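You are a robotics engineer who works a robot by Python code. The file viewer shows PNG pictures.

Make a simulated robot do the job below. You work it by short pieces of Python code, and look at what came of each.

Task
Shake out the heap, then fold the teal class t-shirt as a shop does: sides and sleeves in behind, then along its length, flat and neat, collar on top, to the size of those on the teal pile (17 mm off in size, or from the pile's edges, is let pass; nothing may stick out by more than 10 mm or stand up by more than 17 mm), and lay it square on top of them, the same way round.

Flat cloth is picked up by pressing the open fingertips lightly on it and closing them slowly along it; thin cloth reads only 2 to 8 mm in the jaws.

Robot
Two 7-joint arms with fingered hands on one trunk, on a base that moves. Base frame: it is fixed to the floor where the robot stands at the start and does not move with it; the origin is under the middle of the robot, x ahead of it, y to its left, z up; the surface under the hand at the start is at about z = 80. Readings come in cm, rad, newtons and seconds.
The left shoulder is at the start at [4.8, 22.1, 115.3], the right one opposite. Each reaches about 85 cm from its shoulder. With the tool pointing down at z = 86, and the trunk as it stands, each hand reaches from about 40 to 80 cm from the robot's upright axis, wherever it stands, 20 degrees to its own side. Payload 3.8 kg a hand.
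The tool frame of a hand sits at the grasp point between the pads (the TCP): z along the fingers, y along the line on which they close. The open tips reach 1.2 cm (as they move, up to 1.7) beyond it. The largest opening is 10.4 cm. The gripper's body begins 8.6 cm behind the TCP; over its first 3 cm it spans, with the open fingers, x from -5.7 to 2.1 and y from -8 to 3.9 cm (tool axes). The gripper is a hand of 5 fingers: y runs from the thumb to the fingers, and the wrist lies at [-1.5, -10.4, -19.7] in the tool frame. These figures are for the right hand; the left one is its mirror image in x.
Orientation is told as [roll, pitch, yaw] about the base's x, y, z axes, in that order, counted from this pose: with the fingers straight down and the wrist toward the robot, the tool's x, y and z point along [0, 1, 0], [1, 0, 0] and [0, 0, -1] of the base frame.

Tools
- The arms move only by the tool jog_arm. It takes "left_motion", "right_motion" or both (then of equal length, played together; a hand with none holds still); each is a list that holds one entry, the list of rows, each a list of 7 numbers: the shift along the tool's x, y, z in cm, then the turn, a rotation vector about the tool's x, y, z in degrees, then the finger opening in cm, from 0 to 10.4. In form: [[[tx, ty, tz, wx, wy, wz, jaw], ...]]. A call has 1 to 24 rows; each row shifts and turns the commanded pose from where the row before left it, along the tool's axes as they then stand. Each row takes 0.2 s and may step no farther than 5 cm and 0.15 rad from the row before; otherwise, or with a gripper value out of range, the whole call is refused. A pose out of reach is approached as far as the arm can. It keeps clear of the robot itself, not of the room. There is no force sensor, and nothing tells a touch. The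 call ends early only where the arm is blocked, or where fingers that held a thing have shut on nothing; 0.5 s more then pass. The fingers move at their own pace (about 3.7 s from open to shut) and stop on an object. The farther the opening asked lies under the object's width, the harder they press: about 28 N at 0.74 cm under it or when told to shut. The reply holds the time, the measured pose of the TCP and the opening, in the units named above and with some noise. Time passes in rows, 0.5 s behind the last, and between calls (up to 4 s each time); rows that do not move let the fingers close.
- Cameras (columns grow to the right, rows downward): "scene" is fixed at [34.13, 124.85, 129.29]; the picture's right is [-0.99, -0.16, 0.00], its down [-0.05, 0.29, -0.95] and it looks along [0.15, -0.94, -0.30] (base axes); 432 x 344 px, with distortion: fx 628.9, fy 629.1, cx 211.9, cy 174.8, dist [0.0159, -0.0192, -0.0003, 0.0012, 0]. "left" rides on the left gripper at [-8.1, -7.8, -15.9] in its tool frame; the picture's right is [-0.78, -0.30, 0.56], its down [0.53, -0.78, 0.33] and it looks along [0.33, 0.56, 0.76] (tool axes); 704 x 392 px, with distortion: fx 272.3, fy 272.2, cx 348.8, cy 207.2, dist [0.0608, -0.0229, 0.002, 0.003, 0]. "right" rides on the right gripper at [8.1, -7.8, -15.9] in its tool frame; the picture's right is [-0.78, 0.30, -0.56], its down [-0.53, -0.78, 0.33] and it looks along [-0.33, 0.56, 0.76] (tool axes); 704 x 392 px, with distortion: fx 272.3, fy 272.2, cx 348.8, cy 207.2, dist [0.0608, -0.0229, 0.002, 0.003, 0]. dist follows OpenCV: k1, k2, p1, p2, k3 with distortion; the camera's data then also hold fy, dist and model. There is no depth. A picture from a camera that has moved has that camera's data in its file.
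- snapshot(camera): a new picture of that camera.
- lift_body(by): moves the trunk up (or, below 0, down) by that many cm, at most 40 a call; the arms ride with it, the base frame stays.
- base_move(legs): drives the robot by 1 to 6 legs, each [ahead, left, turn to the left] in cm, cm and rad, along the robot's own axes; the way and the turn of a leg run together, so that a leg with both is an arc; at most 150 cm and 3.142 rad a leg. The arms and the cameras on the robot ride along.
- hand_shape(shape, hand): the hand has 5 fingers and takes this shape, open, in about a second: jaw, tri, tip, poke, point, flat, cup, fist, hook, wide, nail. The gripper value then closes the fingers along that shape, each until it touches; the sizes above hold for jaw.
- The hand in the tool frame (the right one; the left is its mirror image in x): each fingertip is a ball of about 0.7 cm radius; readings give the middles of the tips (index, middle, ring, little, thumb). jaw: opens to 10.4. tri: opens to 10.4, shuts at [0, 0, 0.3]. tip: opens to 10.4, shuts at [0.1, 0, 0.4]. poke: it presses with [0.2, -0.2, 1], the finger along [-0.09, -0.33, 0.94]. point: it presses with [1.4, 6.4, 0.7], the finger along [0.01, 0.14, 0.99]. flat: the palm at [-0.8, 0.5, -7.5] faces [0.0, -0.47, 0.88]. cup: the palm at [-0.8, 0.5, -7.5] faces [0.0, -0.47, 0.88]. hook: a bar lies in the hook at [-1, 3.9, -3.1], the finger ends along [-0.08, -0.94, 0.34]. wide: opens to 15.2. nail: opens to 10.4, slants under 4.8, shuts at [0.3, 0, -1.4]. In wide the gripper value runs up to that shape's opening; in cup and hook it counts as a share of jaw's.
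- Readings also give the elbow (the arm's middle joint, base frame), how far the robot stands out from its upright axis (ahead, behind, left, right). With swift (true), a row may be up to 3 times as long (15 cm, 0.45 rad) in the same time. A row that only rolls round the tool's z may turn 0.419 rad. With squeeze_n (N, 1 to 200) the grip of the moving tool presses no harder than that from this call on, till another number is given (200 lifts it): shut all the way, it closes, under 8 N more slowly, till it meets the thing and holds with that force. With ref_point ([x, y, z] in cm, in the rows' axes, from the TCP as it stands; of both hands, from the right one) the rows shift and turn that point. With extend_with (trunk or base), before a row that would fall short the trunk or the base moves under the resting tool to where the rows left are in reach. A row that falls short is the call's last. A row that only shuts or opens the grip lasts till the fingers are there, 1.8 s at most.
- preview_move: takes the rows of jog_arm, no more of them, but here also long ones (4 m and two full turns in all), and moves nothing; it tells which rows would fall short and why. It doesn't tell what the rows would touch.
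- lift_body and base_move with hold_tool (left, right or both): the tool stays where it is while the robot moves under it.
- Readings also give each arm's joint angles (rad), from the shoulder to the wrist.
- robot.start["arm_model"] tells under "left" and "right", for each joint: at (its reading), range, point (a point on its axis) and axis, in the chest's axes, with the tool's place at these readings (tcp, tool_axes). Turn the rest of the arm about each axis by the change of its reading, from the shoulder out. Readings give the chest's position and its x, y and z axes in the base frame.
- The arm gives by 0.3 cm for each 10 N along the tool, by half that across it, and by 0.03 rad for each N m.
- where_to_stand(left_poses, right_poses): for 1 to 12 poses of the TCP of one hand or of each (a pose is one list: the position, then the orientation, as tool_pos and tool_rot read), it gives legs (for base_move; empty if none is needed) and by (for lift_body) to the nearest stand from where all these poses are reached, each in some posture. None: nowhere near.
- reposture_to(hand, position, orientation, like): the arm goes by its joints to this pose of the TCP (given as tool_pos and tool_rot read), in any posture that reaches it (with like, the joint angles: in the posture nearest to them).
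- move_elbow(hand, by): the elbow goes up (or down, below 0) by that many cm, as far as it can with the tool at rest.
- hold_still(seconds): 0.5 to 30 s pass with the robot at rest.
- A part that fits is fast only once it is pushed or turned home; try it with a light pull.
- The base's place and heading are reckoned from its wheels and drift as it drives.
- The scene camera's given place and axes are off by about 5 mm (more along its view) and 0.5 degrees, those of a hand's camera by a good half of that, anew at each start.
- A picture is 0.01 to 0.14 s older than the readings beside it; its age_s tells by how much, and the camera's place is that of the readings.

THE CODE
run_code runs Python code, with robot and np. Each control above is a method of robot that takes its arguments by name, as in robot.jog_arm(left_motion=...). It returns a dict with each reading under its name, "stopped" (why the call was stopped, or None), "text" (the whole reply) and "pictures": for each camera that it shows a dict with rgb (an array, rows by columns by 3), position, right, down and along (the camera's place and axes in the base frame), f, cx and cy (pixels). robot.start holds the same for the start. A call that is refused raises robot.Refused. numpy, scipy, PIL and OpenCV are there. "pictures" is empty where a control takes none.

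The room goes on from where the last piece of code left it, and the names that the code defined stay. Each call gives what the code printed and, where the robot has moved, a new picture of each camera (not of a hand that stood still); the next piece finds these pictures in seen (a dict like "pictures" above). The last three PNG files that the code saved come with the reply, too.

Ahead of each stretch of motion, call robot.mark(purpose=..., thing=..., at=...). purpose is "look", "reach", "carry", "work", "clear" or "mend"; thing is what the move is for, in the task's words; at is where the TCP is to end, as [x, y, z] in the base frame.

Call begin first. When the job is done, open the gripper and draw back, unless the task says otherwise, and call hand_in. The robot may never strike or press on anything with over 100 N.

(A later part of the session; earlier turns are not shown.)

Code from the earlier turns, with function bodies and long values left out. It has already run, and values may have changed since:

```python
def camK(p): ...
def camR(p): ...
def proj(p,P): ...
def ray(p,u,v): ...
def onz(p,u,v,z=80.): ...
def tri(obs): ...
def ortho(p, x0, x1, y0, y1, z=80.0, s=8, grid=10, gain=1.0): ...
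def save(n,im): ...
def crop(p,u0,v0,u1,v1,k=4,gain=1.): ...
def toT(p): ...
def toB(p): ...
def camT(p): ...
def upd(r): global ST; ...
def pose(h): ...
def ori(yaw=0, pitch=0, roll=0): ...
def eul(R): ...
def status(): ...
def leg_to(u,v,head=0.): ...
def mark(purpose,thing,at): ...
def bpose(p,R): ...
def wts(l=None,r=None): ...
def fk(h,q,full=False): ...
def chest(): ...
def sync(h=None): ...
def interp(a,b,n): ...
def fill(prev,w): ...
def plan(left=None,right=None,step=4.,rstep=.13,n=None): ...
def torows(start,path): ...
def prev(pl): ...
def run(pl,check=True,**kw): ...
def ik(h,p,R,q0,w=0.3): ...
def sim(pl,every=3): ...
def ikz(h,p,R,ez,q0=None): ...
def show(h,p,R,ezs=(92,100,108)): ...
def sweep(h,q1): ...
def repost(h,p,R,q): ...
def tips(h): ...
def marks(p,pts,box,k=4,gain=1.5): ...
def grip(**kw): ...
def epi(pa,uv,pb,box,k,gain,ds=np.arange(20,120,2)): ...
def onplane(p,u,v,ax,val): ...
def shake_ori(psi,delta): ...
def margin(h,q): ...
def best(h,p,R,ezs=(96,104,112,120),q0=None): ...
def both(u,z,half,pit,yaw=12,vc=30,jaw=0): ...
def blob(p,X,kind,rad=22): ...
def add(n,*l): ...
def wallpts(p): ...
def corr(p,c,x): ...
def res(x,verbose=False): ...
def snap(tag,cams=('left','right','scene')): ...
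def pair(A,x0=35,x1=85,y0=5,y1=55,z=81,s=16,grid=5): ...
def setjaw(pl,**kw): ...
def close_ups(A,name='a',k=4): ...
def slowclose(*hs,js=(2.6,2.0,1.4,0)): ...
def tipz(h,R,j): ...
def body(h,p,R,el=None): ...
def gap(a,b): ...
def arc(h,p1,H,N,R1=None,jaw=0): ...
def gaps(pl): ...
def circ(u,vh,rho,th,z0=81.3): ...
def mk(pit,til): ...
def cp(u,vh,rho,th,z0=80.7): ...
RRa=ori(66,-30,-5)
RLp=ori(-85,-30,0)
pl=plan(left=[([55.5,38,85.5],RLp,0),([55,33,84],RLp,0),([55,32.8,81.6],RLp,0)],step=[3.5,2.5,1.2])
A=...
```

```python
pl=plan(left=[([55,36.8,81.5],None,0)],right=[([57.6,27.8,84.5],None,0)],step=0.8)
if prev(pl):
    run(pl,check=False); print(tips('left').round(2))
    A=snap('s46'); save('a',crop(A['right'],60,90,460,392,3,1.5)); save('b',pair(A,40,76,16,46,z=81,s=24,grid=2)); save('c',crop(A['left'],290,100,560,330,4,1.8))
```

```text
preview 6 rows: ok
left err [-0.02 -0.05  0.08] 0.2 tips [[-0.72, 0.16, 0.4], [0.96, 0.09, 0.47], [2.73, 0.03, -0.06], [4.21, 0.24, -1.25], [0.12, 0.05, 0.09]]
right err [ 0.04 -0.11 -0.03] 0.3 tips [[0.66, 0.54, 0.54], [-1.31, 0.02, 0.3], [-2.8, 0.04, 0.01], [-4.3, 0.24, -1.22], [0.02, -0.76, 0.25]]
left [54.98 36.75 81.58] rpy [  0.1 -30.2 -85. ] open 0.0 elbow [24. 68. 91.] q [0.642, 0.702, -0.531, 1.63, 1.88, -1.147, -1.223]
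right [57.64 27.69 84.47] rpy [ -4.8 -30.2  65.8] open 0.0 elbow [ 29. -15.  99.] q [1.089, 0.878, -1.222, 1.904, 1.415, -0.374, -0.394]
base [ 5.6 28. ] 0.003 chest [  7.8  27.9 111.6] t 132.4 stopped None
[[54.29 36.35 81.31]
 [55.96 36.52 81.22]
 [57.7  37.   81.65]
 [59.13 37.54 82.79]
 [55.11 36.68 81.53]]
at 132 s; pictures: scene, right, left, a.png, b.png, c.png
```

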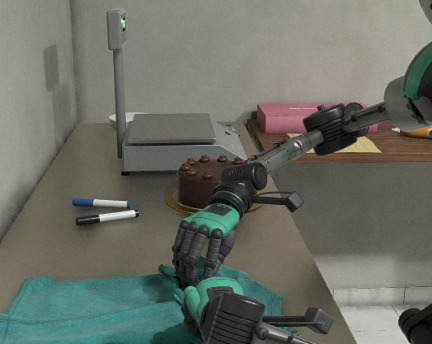

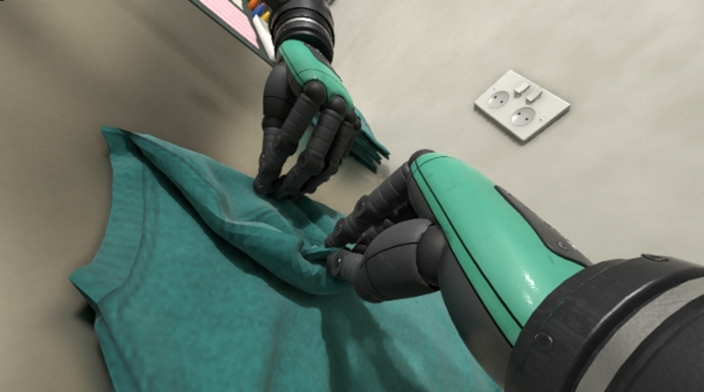

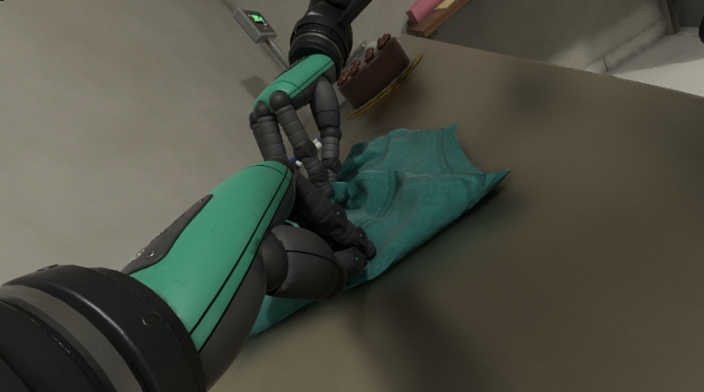

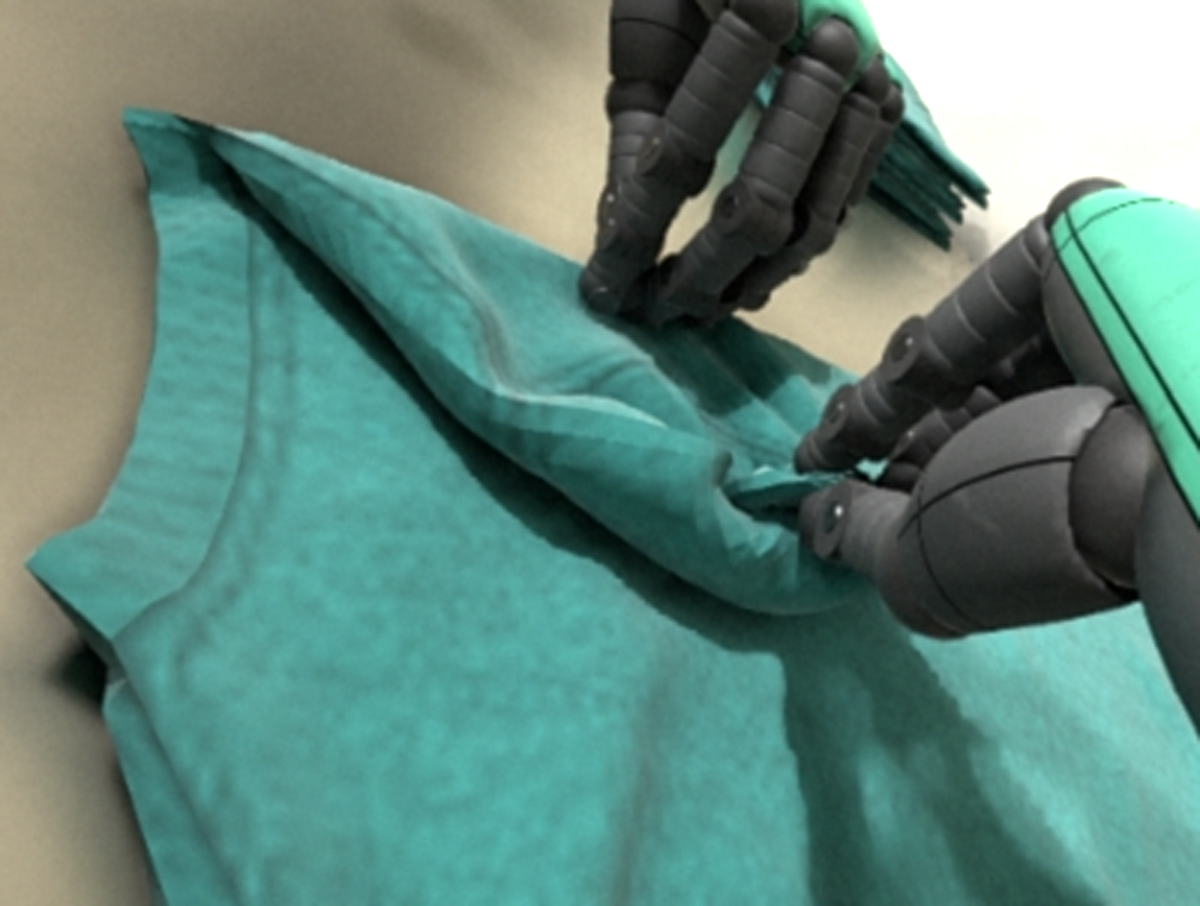

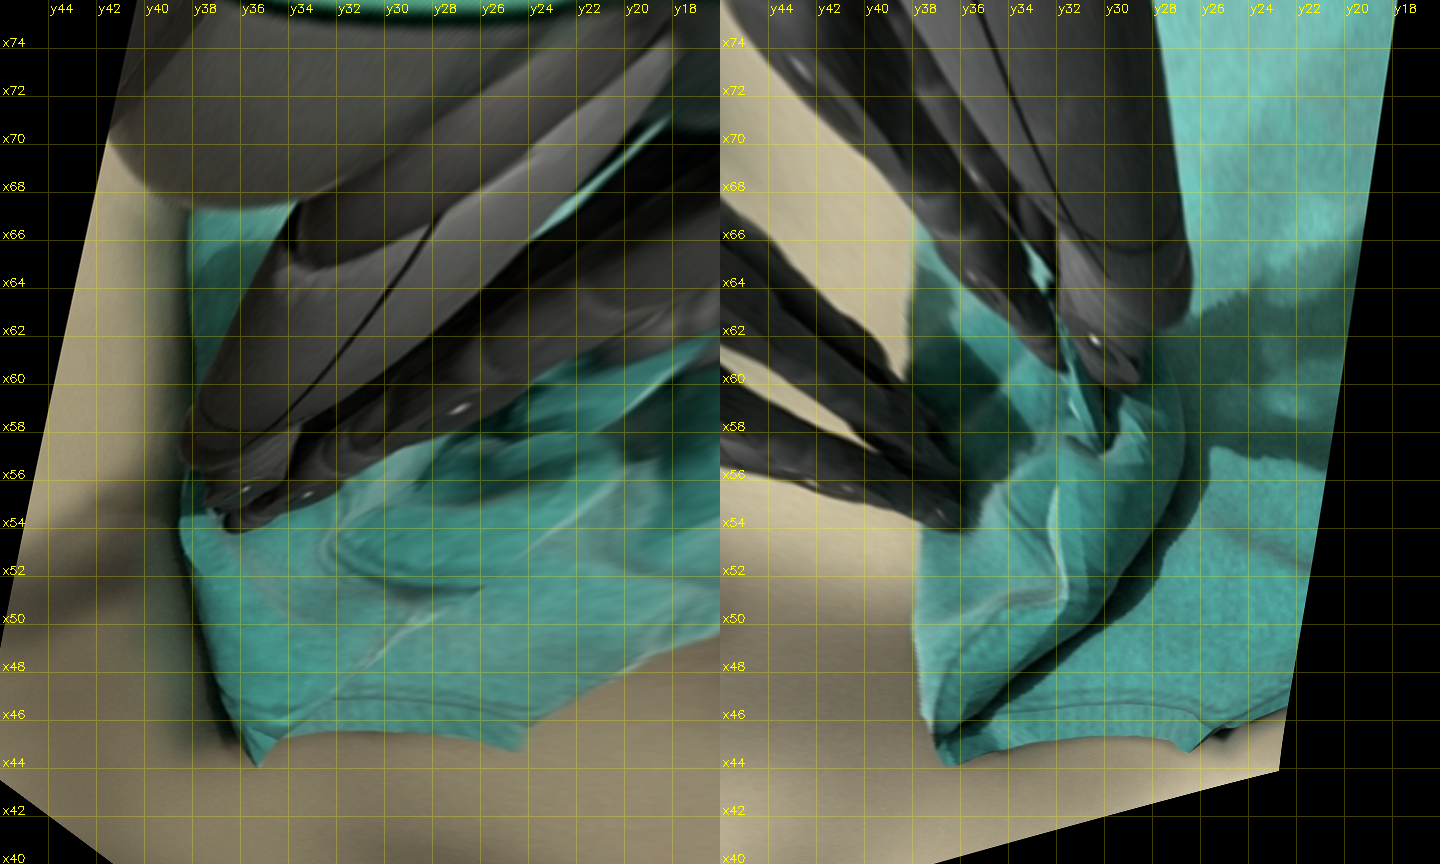

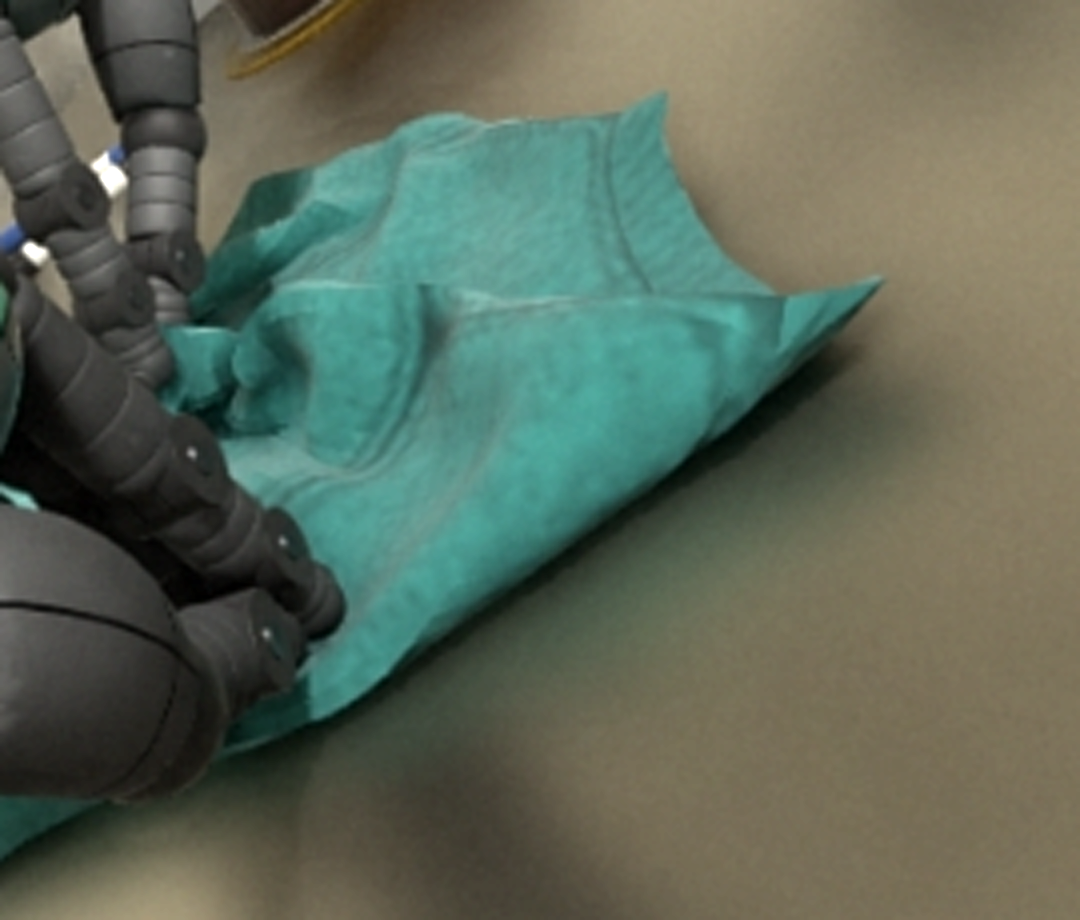

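```python
mark('work','sleeve',[57.2,24,82.6])
pl=plan(left=[([55,36.8,81.3],None,0),(None,None,0)],right=[([57.4,25.5,83.6],None,0),([57.2,23.6,82.7],None,0)],step=1.0)
if prev(pl):
    run(pl,check=False); print(tips('left').round(2))
    A=snap('s47'); save('a',crop(A['right'],60,60,460,392,3,1.5)); save('b',pair(A,40,76,16,46,z=81,s=24,grid=2)); save('c',crop(A['left'],290,100,560,330,4,1.8))
```

```text
preview 6 rows: ok
left err [ 0.06 -0.09  0.06] 0.3 tips [[-0.72, 0.16, 0.4], [0.96, 0.09, 0.47], [2.73, 0.03, -0.06], [4.21, 0.24, -1.25], [0.12, 0.05, 0.09]]
right err [ 0.06 -0.06 -0.01] 0.3 tips [[0.66, 0.54, 0.54], [-1.31, 0.02, 0.3], [-2.8, 0.04, 0.01], [-4.3, 0.24, -1.22], [0.02, -0.76, 0.25]]
left [55.06 36.71 81.36] rpy [  0.2 -30.2 -85. ] open 0.0 elbow [24. 68. 91.] q [0.651, 0.707, -0.552, 1.621, 1.89, -1.136, -1.236]
right [57.26 23.54 82.69] rpy [ -4.8 -30.2  65.8] open 0.0 elbow [ 26. -17.  99.] q [1.021, 0.977, -1.194, 1.899, 1.707, -0.347, -0.716]
base [ 5.6 28. ] 0.004 chest [  7.8  27.9 111.8] t 134.0 stopped None
[[54.38 36.31 81.09]
 [56.05 36.49 81.  ]
 [57.78 36.96 81.44]
 [59.21 37.51 82.58]
 [55.19 36.64 81.31]]
at 134 s; pictures: scene, right, a.png, b.png, c.png
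```

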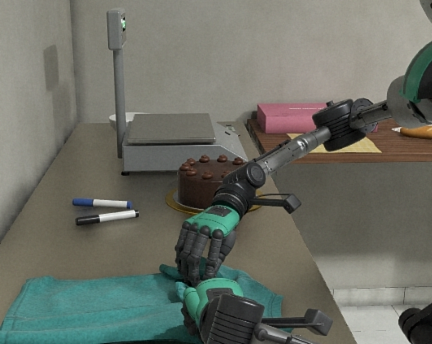

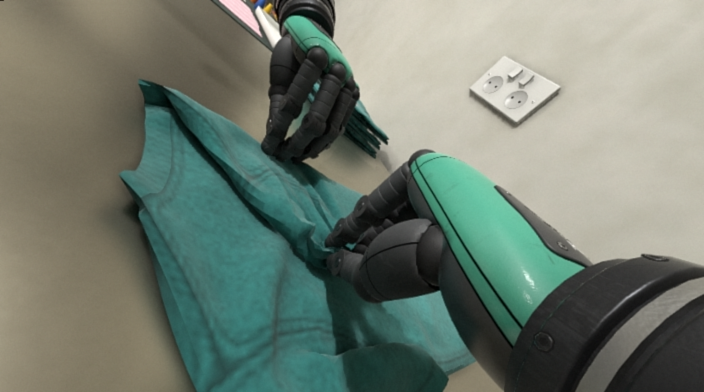

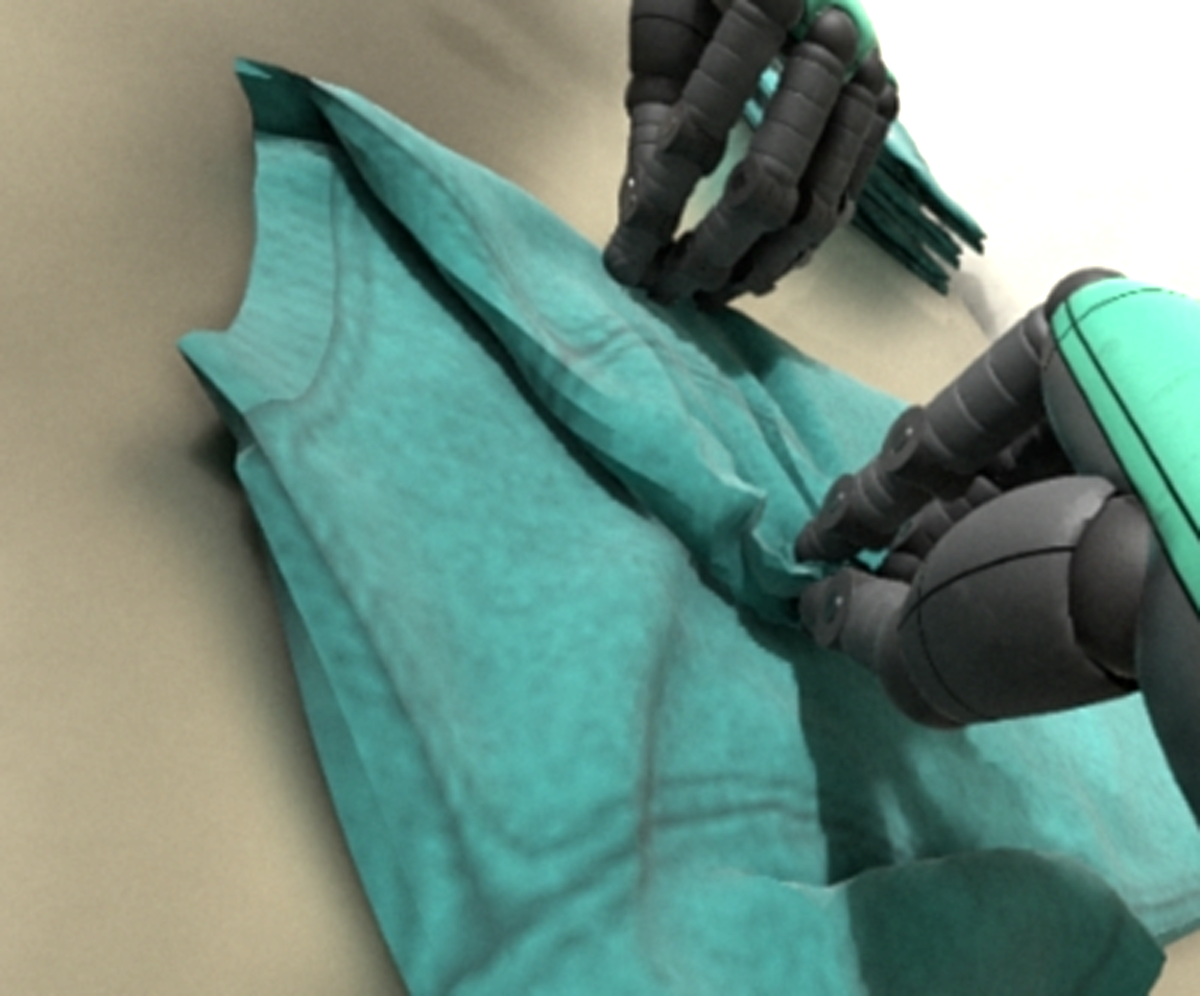

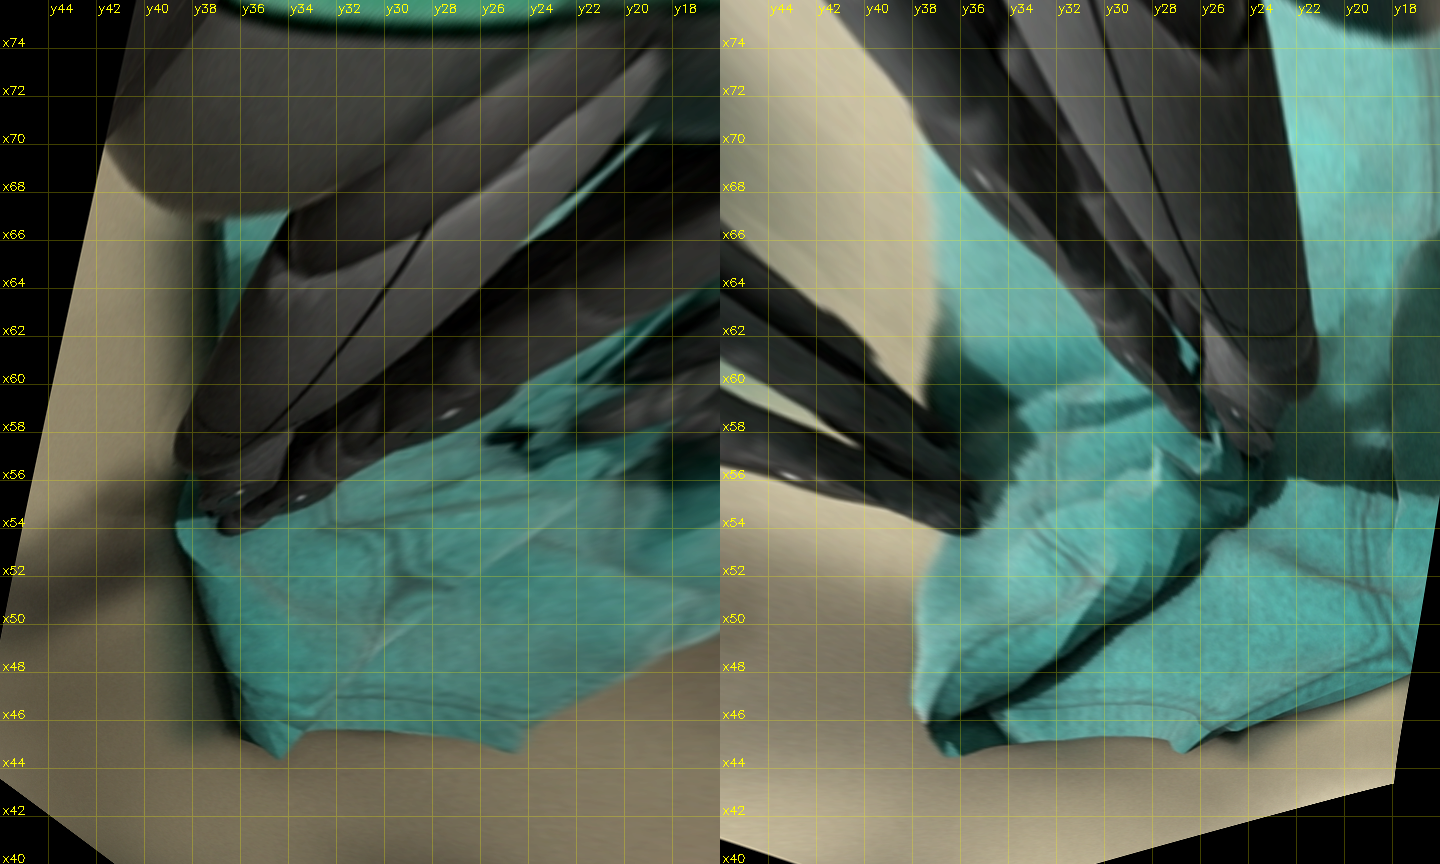

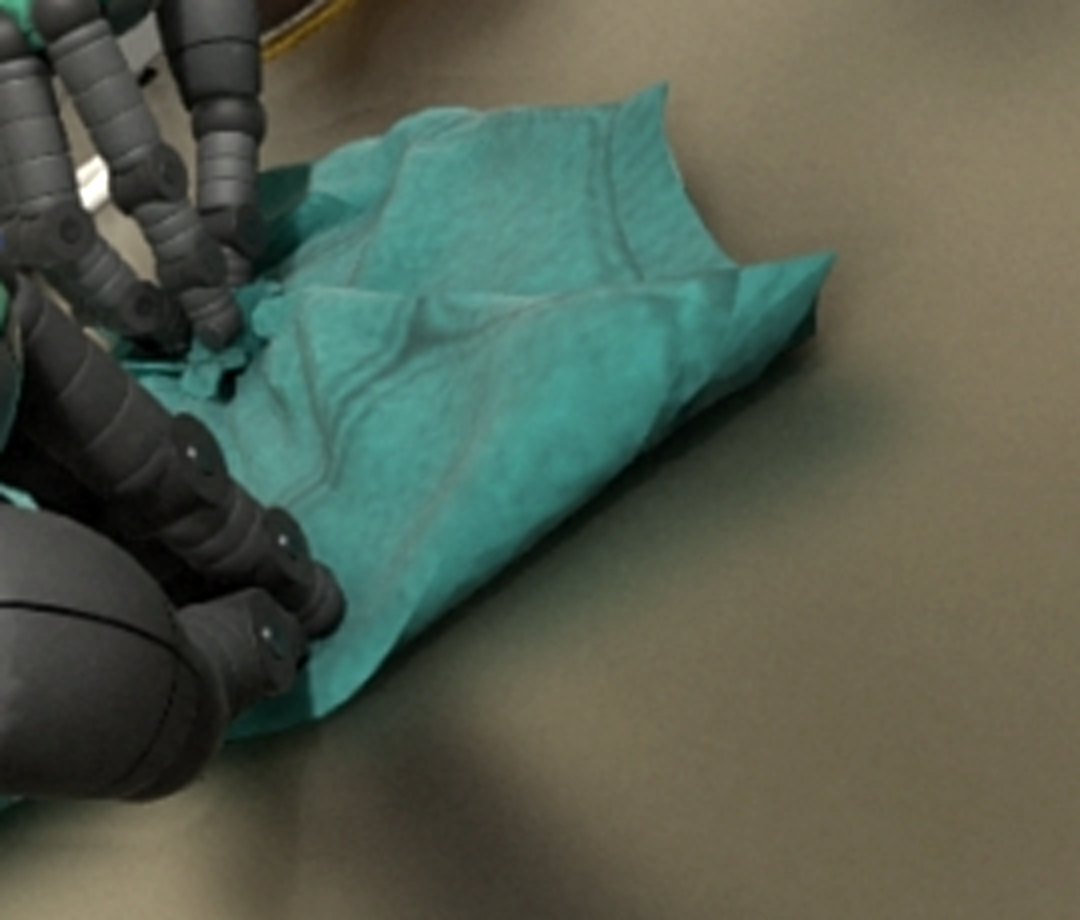

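```python
mark('clear','sleeve',[53,18,96])
run(plan(right=[([57.2,24.8,82.4],None,0)],step=.7),check=False)
grip(right=2.4)
pl=plan(right=[([56.8,23,85.5],None,2.4),([53,17,96],ori(42,-6,0),2.4)],step=[1.8,4])
if prev(pl):
    run(pl,check=False)
    A=snap('s48'); save('a',crop(A['right'],60,60,460,392,3,1.5)); save('b',pair(A,40,90,5,45,z=81,s=19,grid=5)); save('c',crop(A['left'],290,100,560,330,4,1.8))
```

```text
right err [ 0.02 -0.17 -0.05] 0.2 tips [[0.66, 0.54, 0.54], [-1.31, 0.02, 0.3], [-2.8, 0.04, 0.01], [-4.3, 0.24, -1.22], [0.02, -0.76, 0.25]]
left [55.04 36.73 81.35] rpy [  0.1 -30.2 -85. ] open 0.0 elbow [24. 68. 92.] q [0.649, 0.709, -0.55, 1.621, 1.892, -1.136, -1.236]
right [57.22 24.63 82.35] rpy [ -4.9 -30.1  65.8] open 0.0 elbow [ 27. -16.  99.] q [1.037, 0.951, -1.22, 1.894, 1.634, -0.333, -0.646]
base [ 5.6 28. ] 0.003 chest [  7.8  27.9 111.7] t 134.9 stopped None
right err [ 0.   -0.14 -0.06] 0.3 tips [[0.6, 1.81, 0.32], [-1.01, 1.89, 0.24], [-2.81, 1.69, -0.04], [-4.24, 1.9, -1.21], [-0.06, -1.36, 0.18]]
left [55.04 36.74 81.35] rpy [  0.1 -30.2 -85. ] open 0.0 elbow [24. 68. 92.] q [0.649, 0.709, -0.55, 1.621, 1.892, -1.136, -1.236]
right [57.2  24.66 82.34] rpy [ -4.8 -30.2  65.8] open 2.47 elbow [ 27. -16.  99.] q [1.037, 0.949, -1.22, 1.894, 1.634, -0.333, -0.646]
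base [ 5.6 28. ] 0.003 chest [  7.8  27.9 111.7] t 136.3 stopped None
preview 8 rows: ok
right err [-0.04 -0.09  0.03] 0.4 tips [[0.69, 1.87, 0.37], [-1.14, 1.9, 0.4], [-2.72, 1.9, 0.12], [-4.18, 2.18, -1.28], [-0.06, -2.01, 0.31]]
left [55.03 36.75 81.35] rpy [  0.1 -30.2 -85. ] open 0.0 elbow [24. 68. 92.] q [0.649, 0.709, -0.55, 1.621, 1.892, -1.136, -1.236]
right [52.96 16.91 96.03] rpy [-0.1 -6.2 41.7] open 2.16 elbow [ 27. -19. 107.] q [1.414, 1.112, -1.093, 2.218, 1.29, -1.087, 0.379]
base [ 5.6 28. ] 0.003 chest [  7.8  27.9 111.7] t 138.3 stopped None
at 138 s; pictures: scene, right, a.png, b.png, c.png
```

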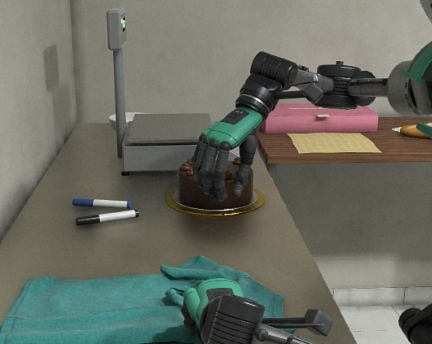

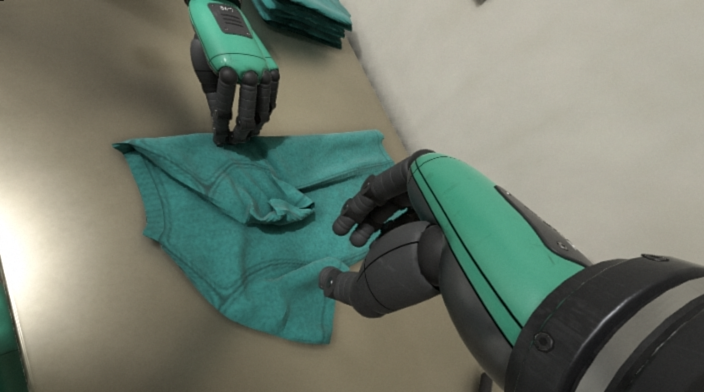

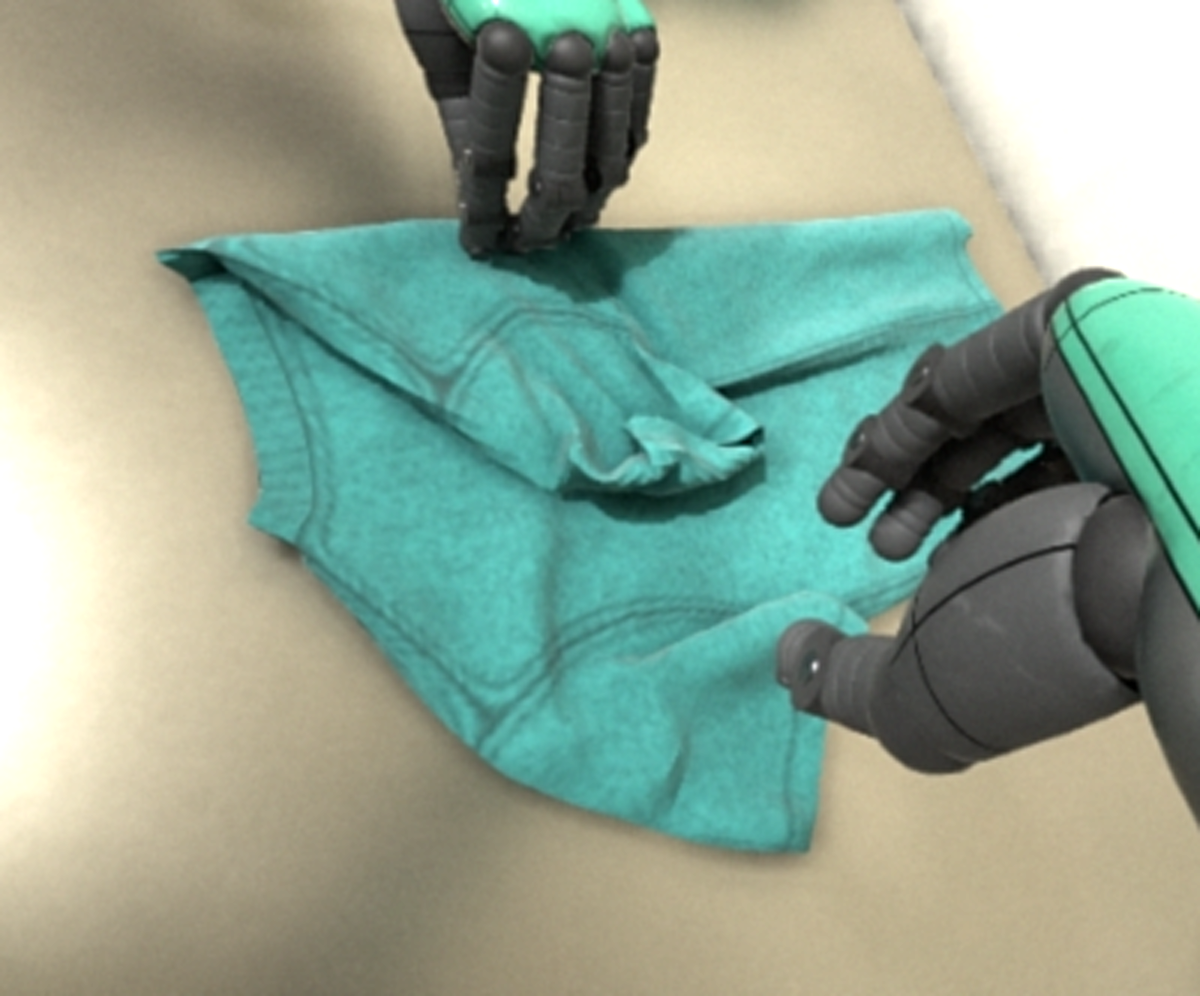

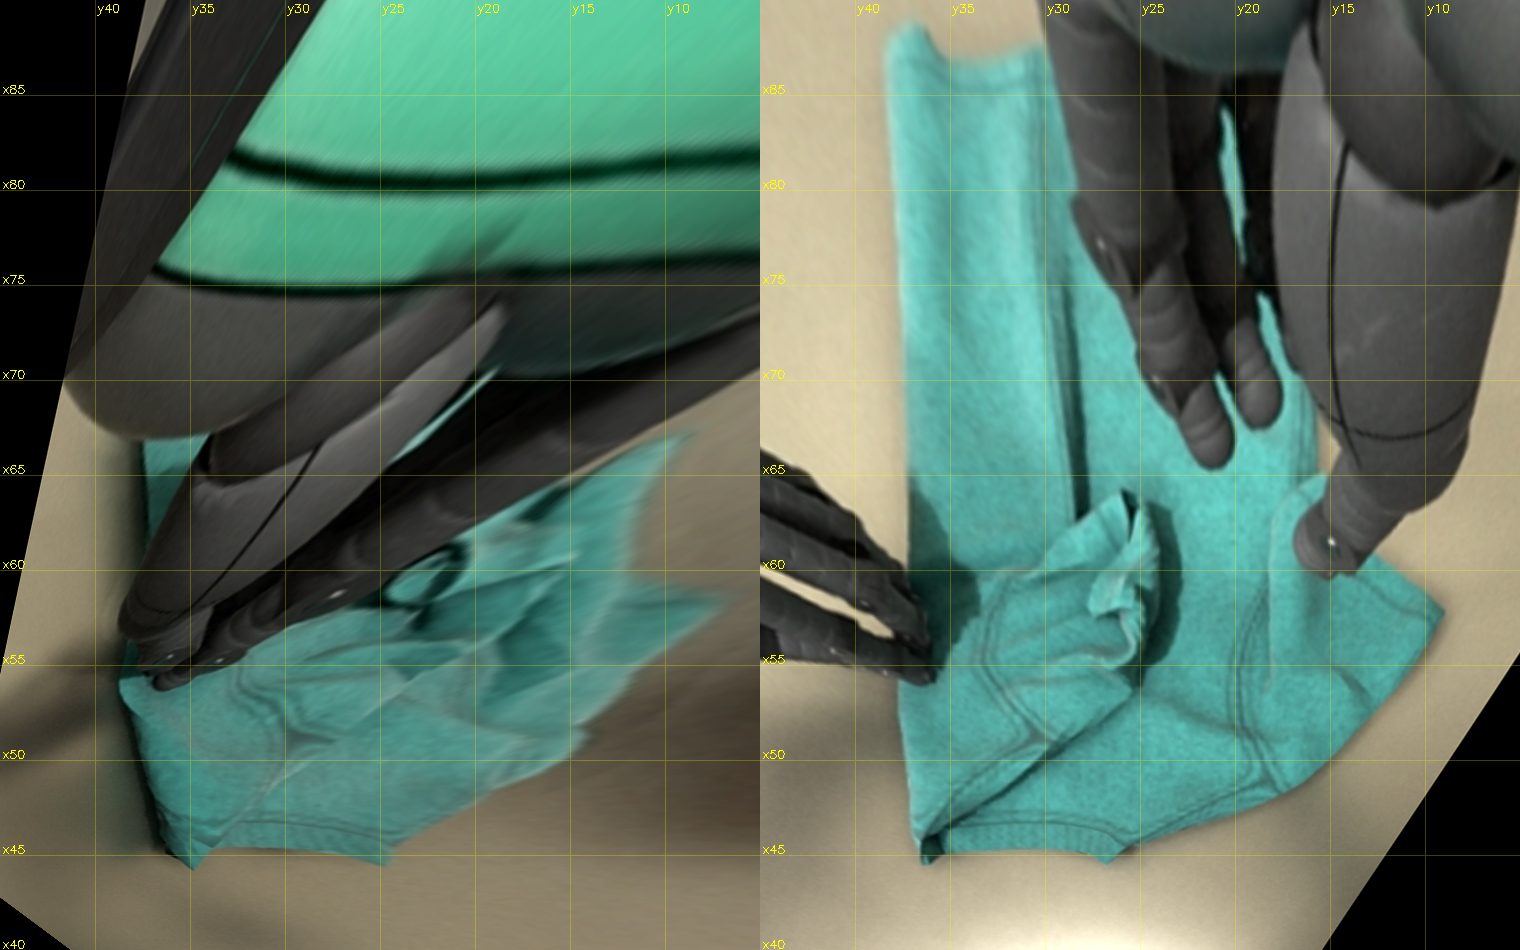

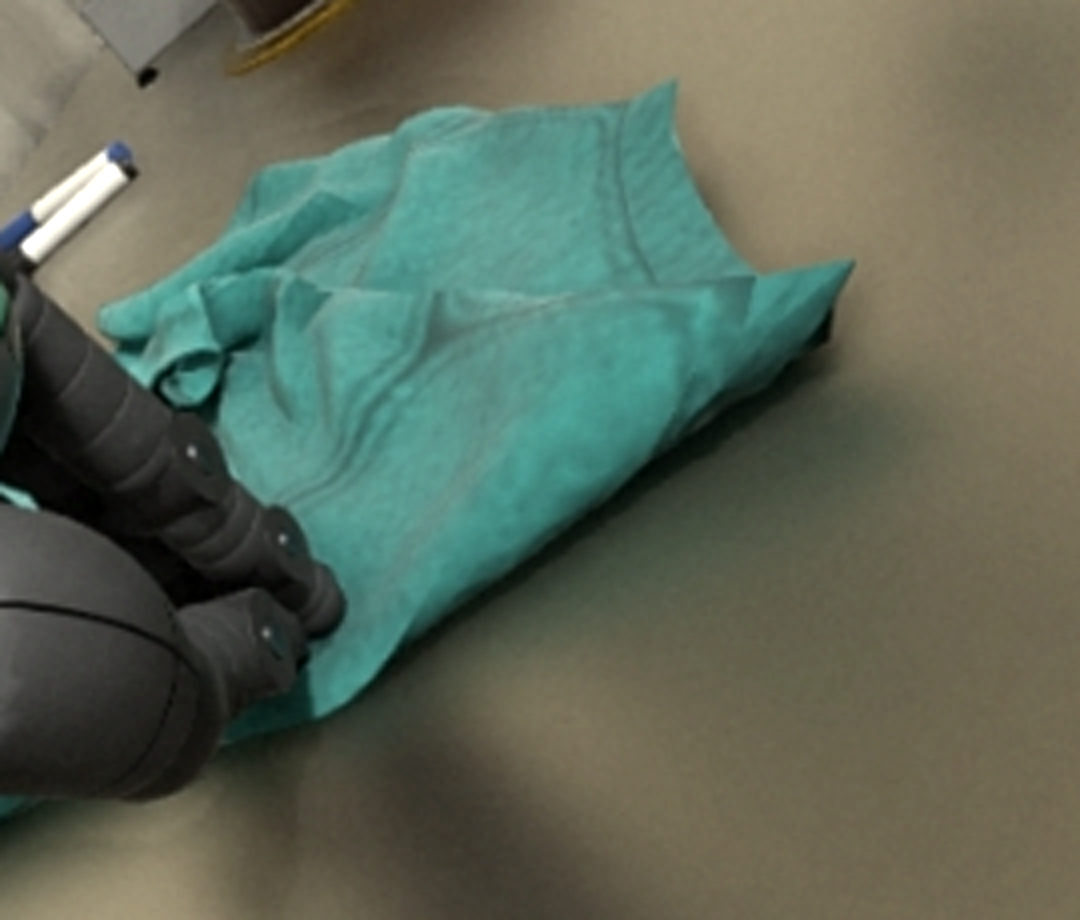

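```python
RRp=ori(72,-15,0)
mark('mend','side and sleeve',[54.5,37.6,81.5])
pl=plan(left=[([55,36.8,84],None,0),([54.5,32.2,84.2],None,0),([54.5,32.2,81.45],None,0)],right=[([54,19,89],RRp,0),([54.3,21.8,84.5],RRp,0),([54.3,21.8,81.05],RRp,0)],step=[3,2,1.2]); setjaw(pl,right=0)
gaps(pl)
if prev(pl):
    run(pl,check=False); print(tips('left').round(2),tips('right').round(2))
    run(plan(left=[([54.5,37.6,81.45],None,0)],step=.9),check=False)
    A=snap('s49'); save('a',crop(A['right'],60,30,460,392,3,1.5)); save('b',pair(A,40,76,16,46,z=81,s=24,grid=2)); save('c',crop(A['left'],290,100,560,330,4,1.8))
```

```text
gaps [16.3, 15.1, 14.1, 13.1, 12.1, 9.3, 6.5, 4.0, 4.0, 4.0, 4.1]
preview 11 rows: ok
left err [-0.02 -0.07  0.09] 0.2 tips [[-0.74, 0.08, 0.35], [1.08, 0.05, 0.4], [2.73, 0.03, -0.06], [4.21, 0.24, -1.25], [0.25, 0.04, 0.0]]
right err [ 0.02 -0.08  0.14] 0.3 tips [[0.83, -0.22, 0.23], [-1.07, 0.47, 0.42], [-2.75, 0.03, 0.08], [-4.32, 0.26, -1.22], [-0.21, 0.24, 0.15]]
left [54.48 32.13 81.54] rpy [  0.1 -30.2 -85. ] open 0.0 elbow [25. 66. 91.] q [0.668, 0.639, -0.604, 1.663, 1.801, -1.073, -1.148]
right [54.32 21.72 81.19] rpy [ -0.1 -15.3  72. ] open 0.0 elbow [ 28. -16. 101.] q [1.122, 0.956, -1.215, 1.874, 1.669, -0.695, -0.63]
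base [ 5.6 28. ] 0.003 chest [  7.7  27.9 111.8] t 141.0 stopped None
[[53.77 31.82 81.28]
 [55.58 31.98 81.22]
 [57.2  32.37 81.61]
 [58.64 32.92 82.75]
 [54.73 32.12 81.56]] [[53.49 21.83 80.91]
 [55.51 21.92 80.91]
 [56.95 20.91 81.13]
 [58.4  20.31 82.44]
 [54.6  21.91 81.11]]
left err [ 0.01 -0.04  0.09] 0.2 tips [[-0.71, -0.01, 0.27], [0.92, 0.33, 0.41], [2.73, 0.03, -0.06], [4.21, 0.24, -1.25], [0.07, 0.24, 0.0]]
left [54.51 37.56 81.54] rpy [  0.1 -30.2 -85. ] open 0.0 elbow [24. 69. 92.] q [0.63, 0.738, -0.536, 1.644, 1.913, -1.136, -1.239]
right [54.33 21.75 81.17] rpy [ -0.1 -15.3  72. ] open 0.0 elbow [ 28. -16. 100.] q [1.122, 0.956, -1.215, 1.876, 1.667, -0.693, -0.63]
base [ 5.6 28. ] 0.003 chest [  7.8  27.9 111.7] t 142.8 stopped None
at 143 s; pictures: scene, right, left, a.png, b.png, c.png
```

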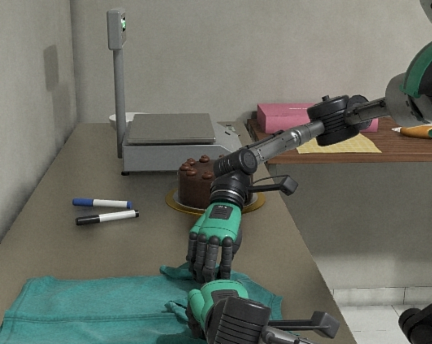

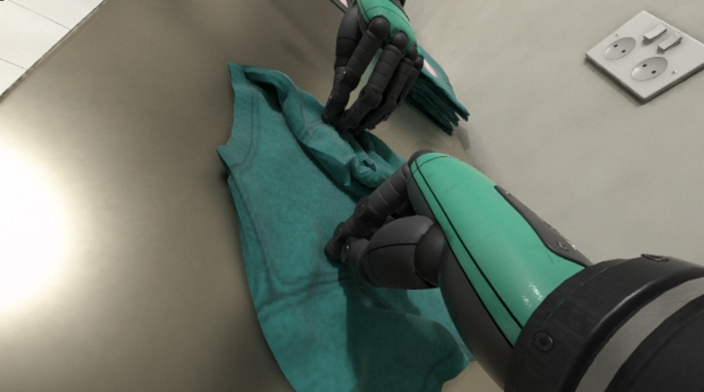

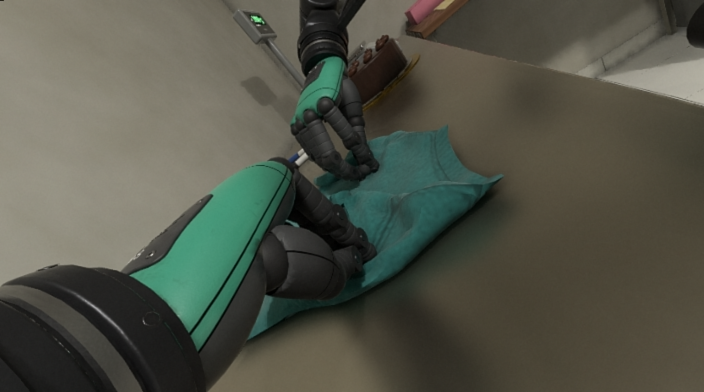

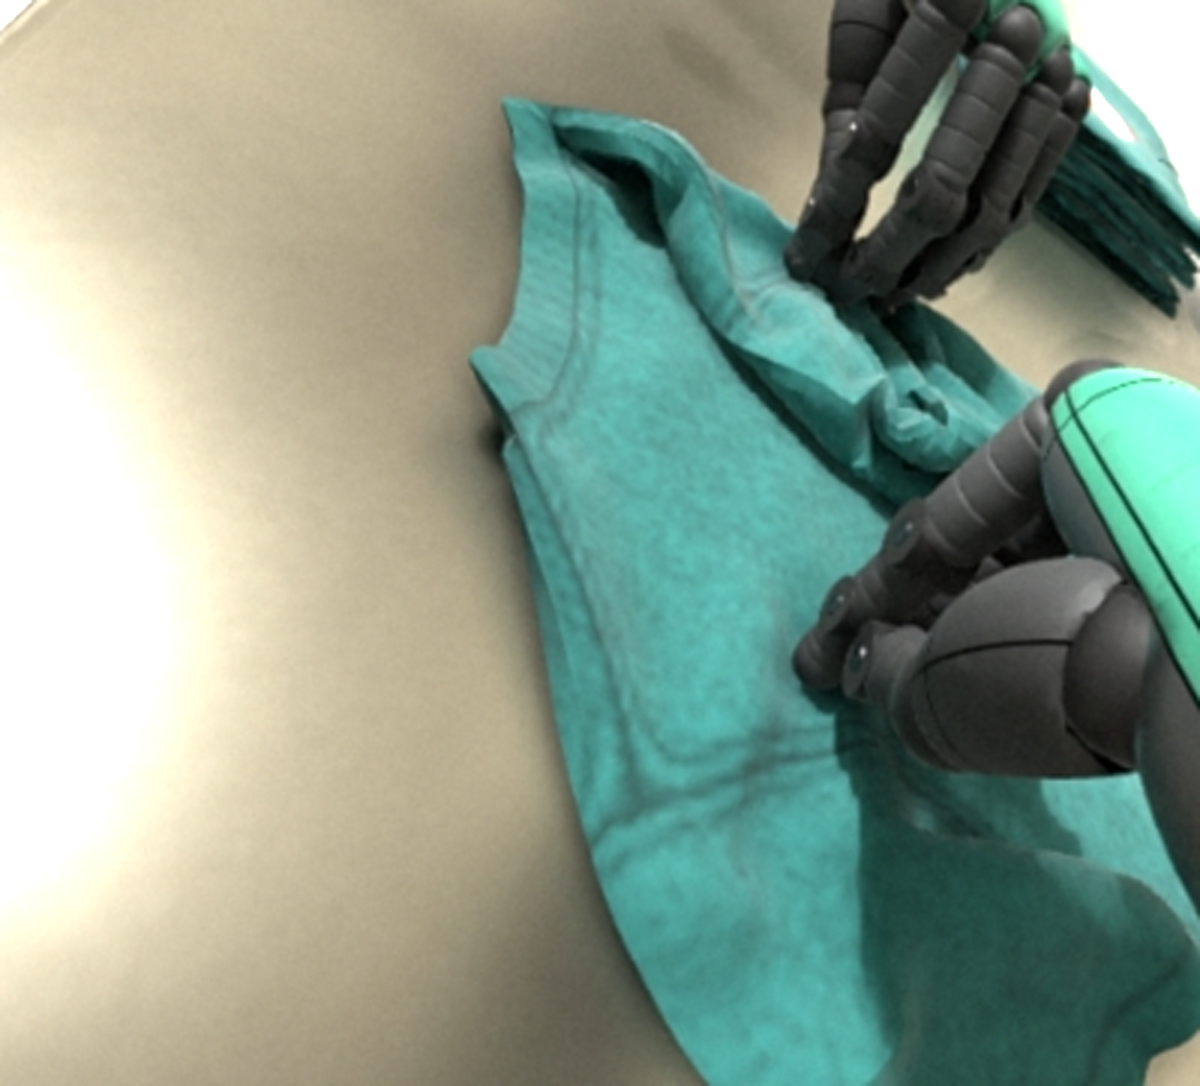

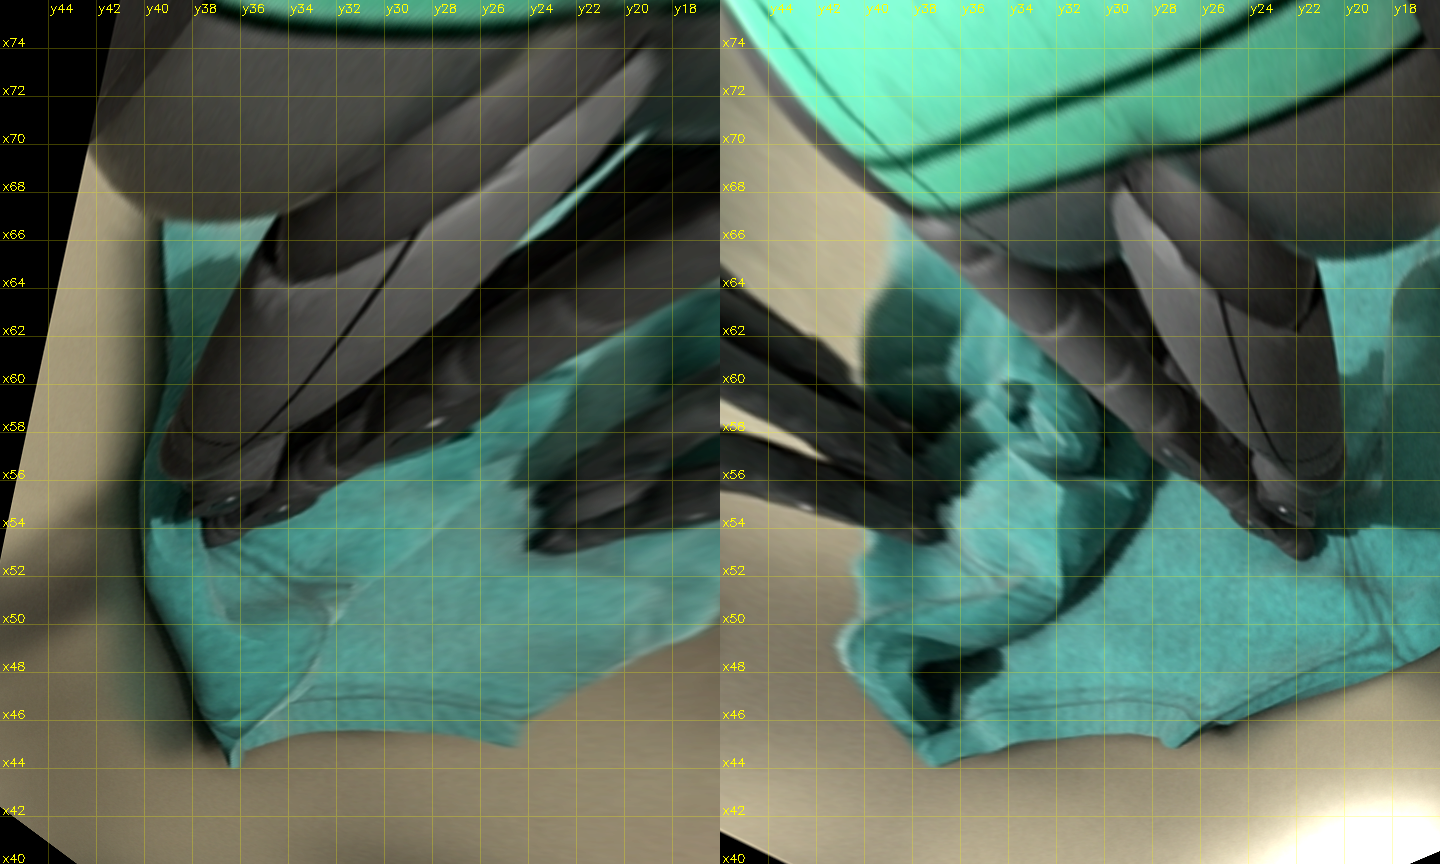

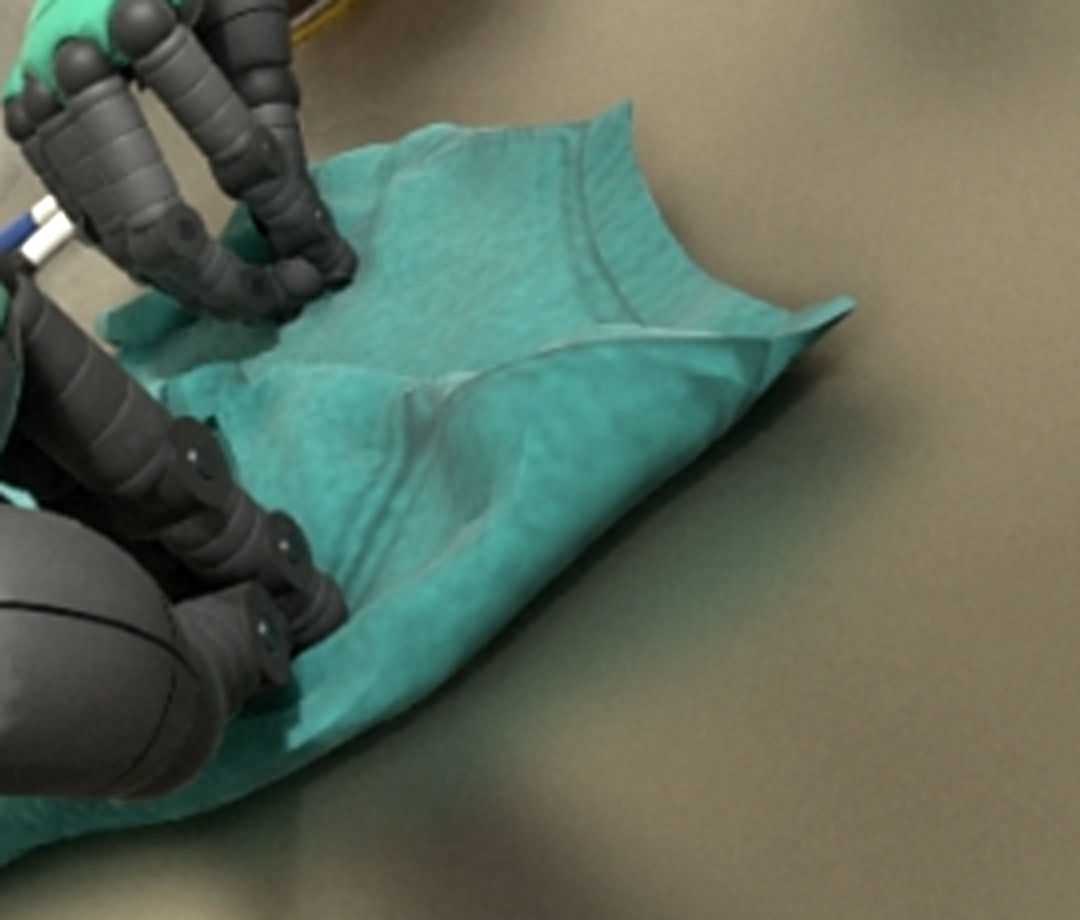

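```python
mark('clear','t-shirt',[52,12,102])
pl=plan(left=[([54.5,37.8,86],None,0),([56,46,103],ori(-22,0,0),3.2)],right=[([54.3,21,86],None,0),([52,12,103],ori(25,3,0),3.2)],step=[2.5,4.5])
gaps(pl)
if prev(pl):
    run(pl,check=False)
    A=snap('s50'); save('a',pair(A,40,92,4,46,z=81,s=18,grid=2)); save('b',crop(A['scene'],0,220,340,344,4,1.6))
```

```text
gaps [9.7, 10.1, 10.4, 11.8, 13.3, 14.9, 16.6, 18.3, 20.1, 22.0, 23.6, 22.1, 20.8]
preview 13 rows: ok
left err [-0.   -0.02  0.08] 0.3 tips [[-0.58, 2.3, 0.41], [1.07, 2.44, 0.37], [2.83, 2.28, 0.01], [4.27, 2.49, -1.22], [-0.06, -2.4, 0.35]]
right err [ 0.05 -0.19 -0.05] 0.3 tips [[0.62, 2.4, 0.45], [-1.14, 2.29, 0.4], [-2.84, 2.42, 0.01], [-4.24, 2.54, -1.16], [0.02, -2.43, 0.24]]
left [ 56.    45.98 103.08] rpy [  0.2   0.1 -22.1] open 3.12 elbow [ 30.  72. 104.] q [1.274, 0.925, -0.642, 2.058, 1.201, -1.614, 0.489]
right [ 52.05  11.81 102.95] rpy [ 0.2  3.  24.8] open 3.22 elbow [ 27. -19. 111.] q [1.627, 1.098, -1.04, 2.161, 1.414, -1.461, 0.607]
base [ 5.6 28. ] 0.004 chest [  7.8  27.9 111.8] t 146.5 stopped None
at 147 s; pictures: scene, right, left, a.png, b.png
```

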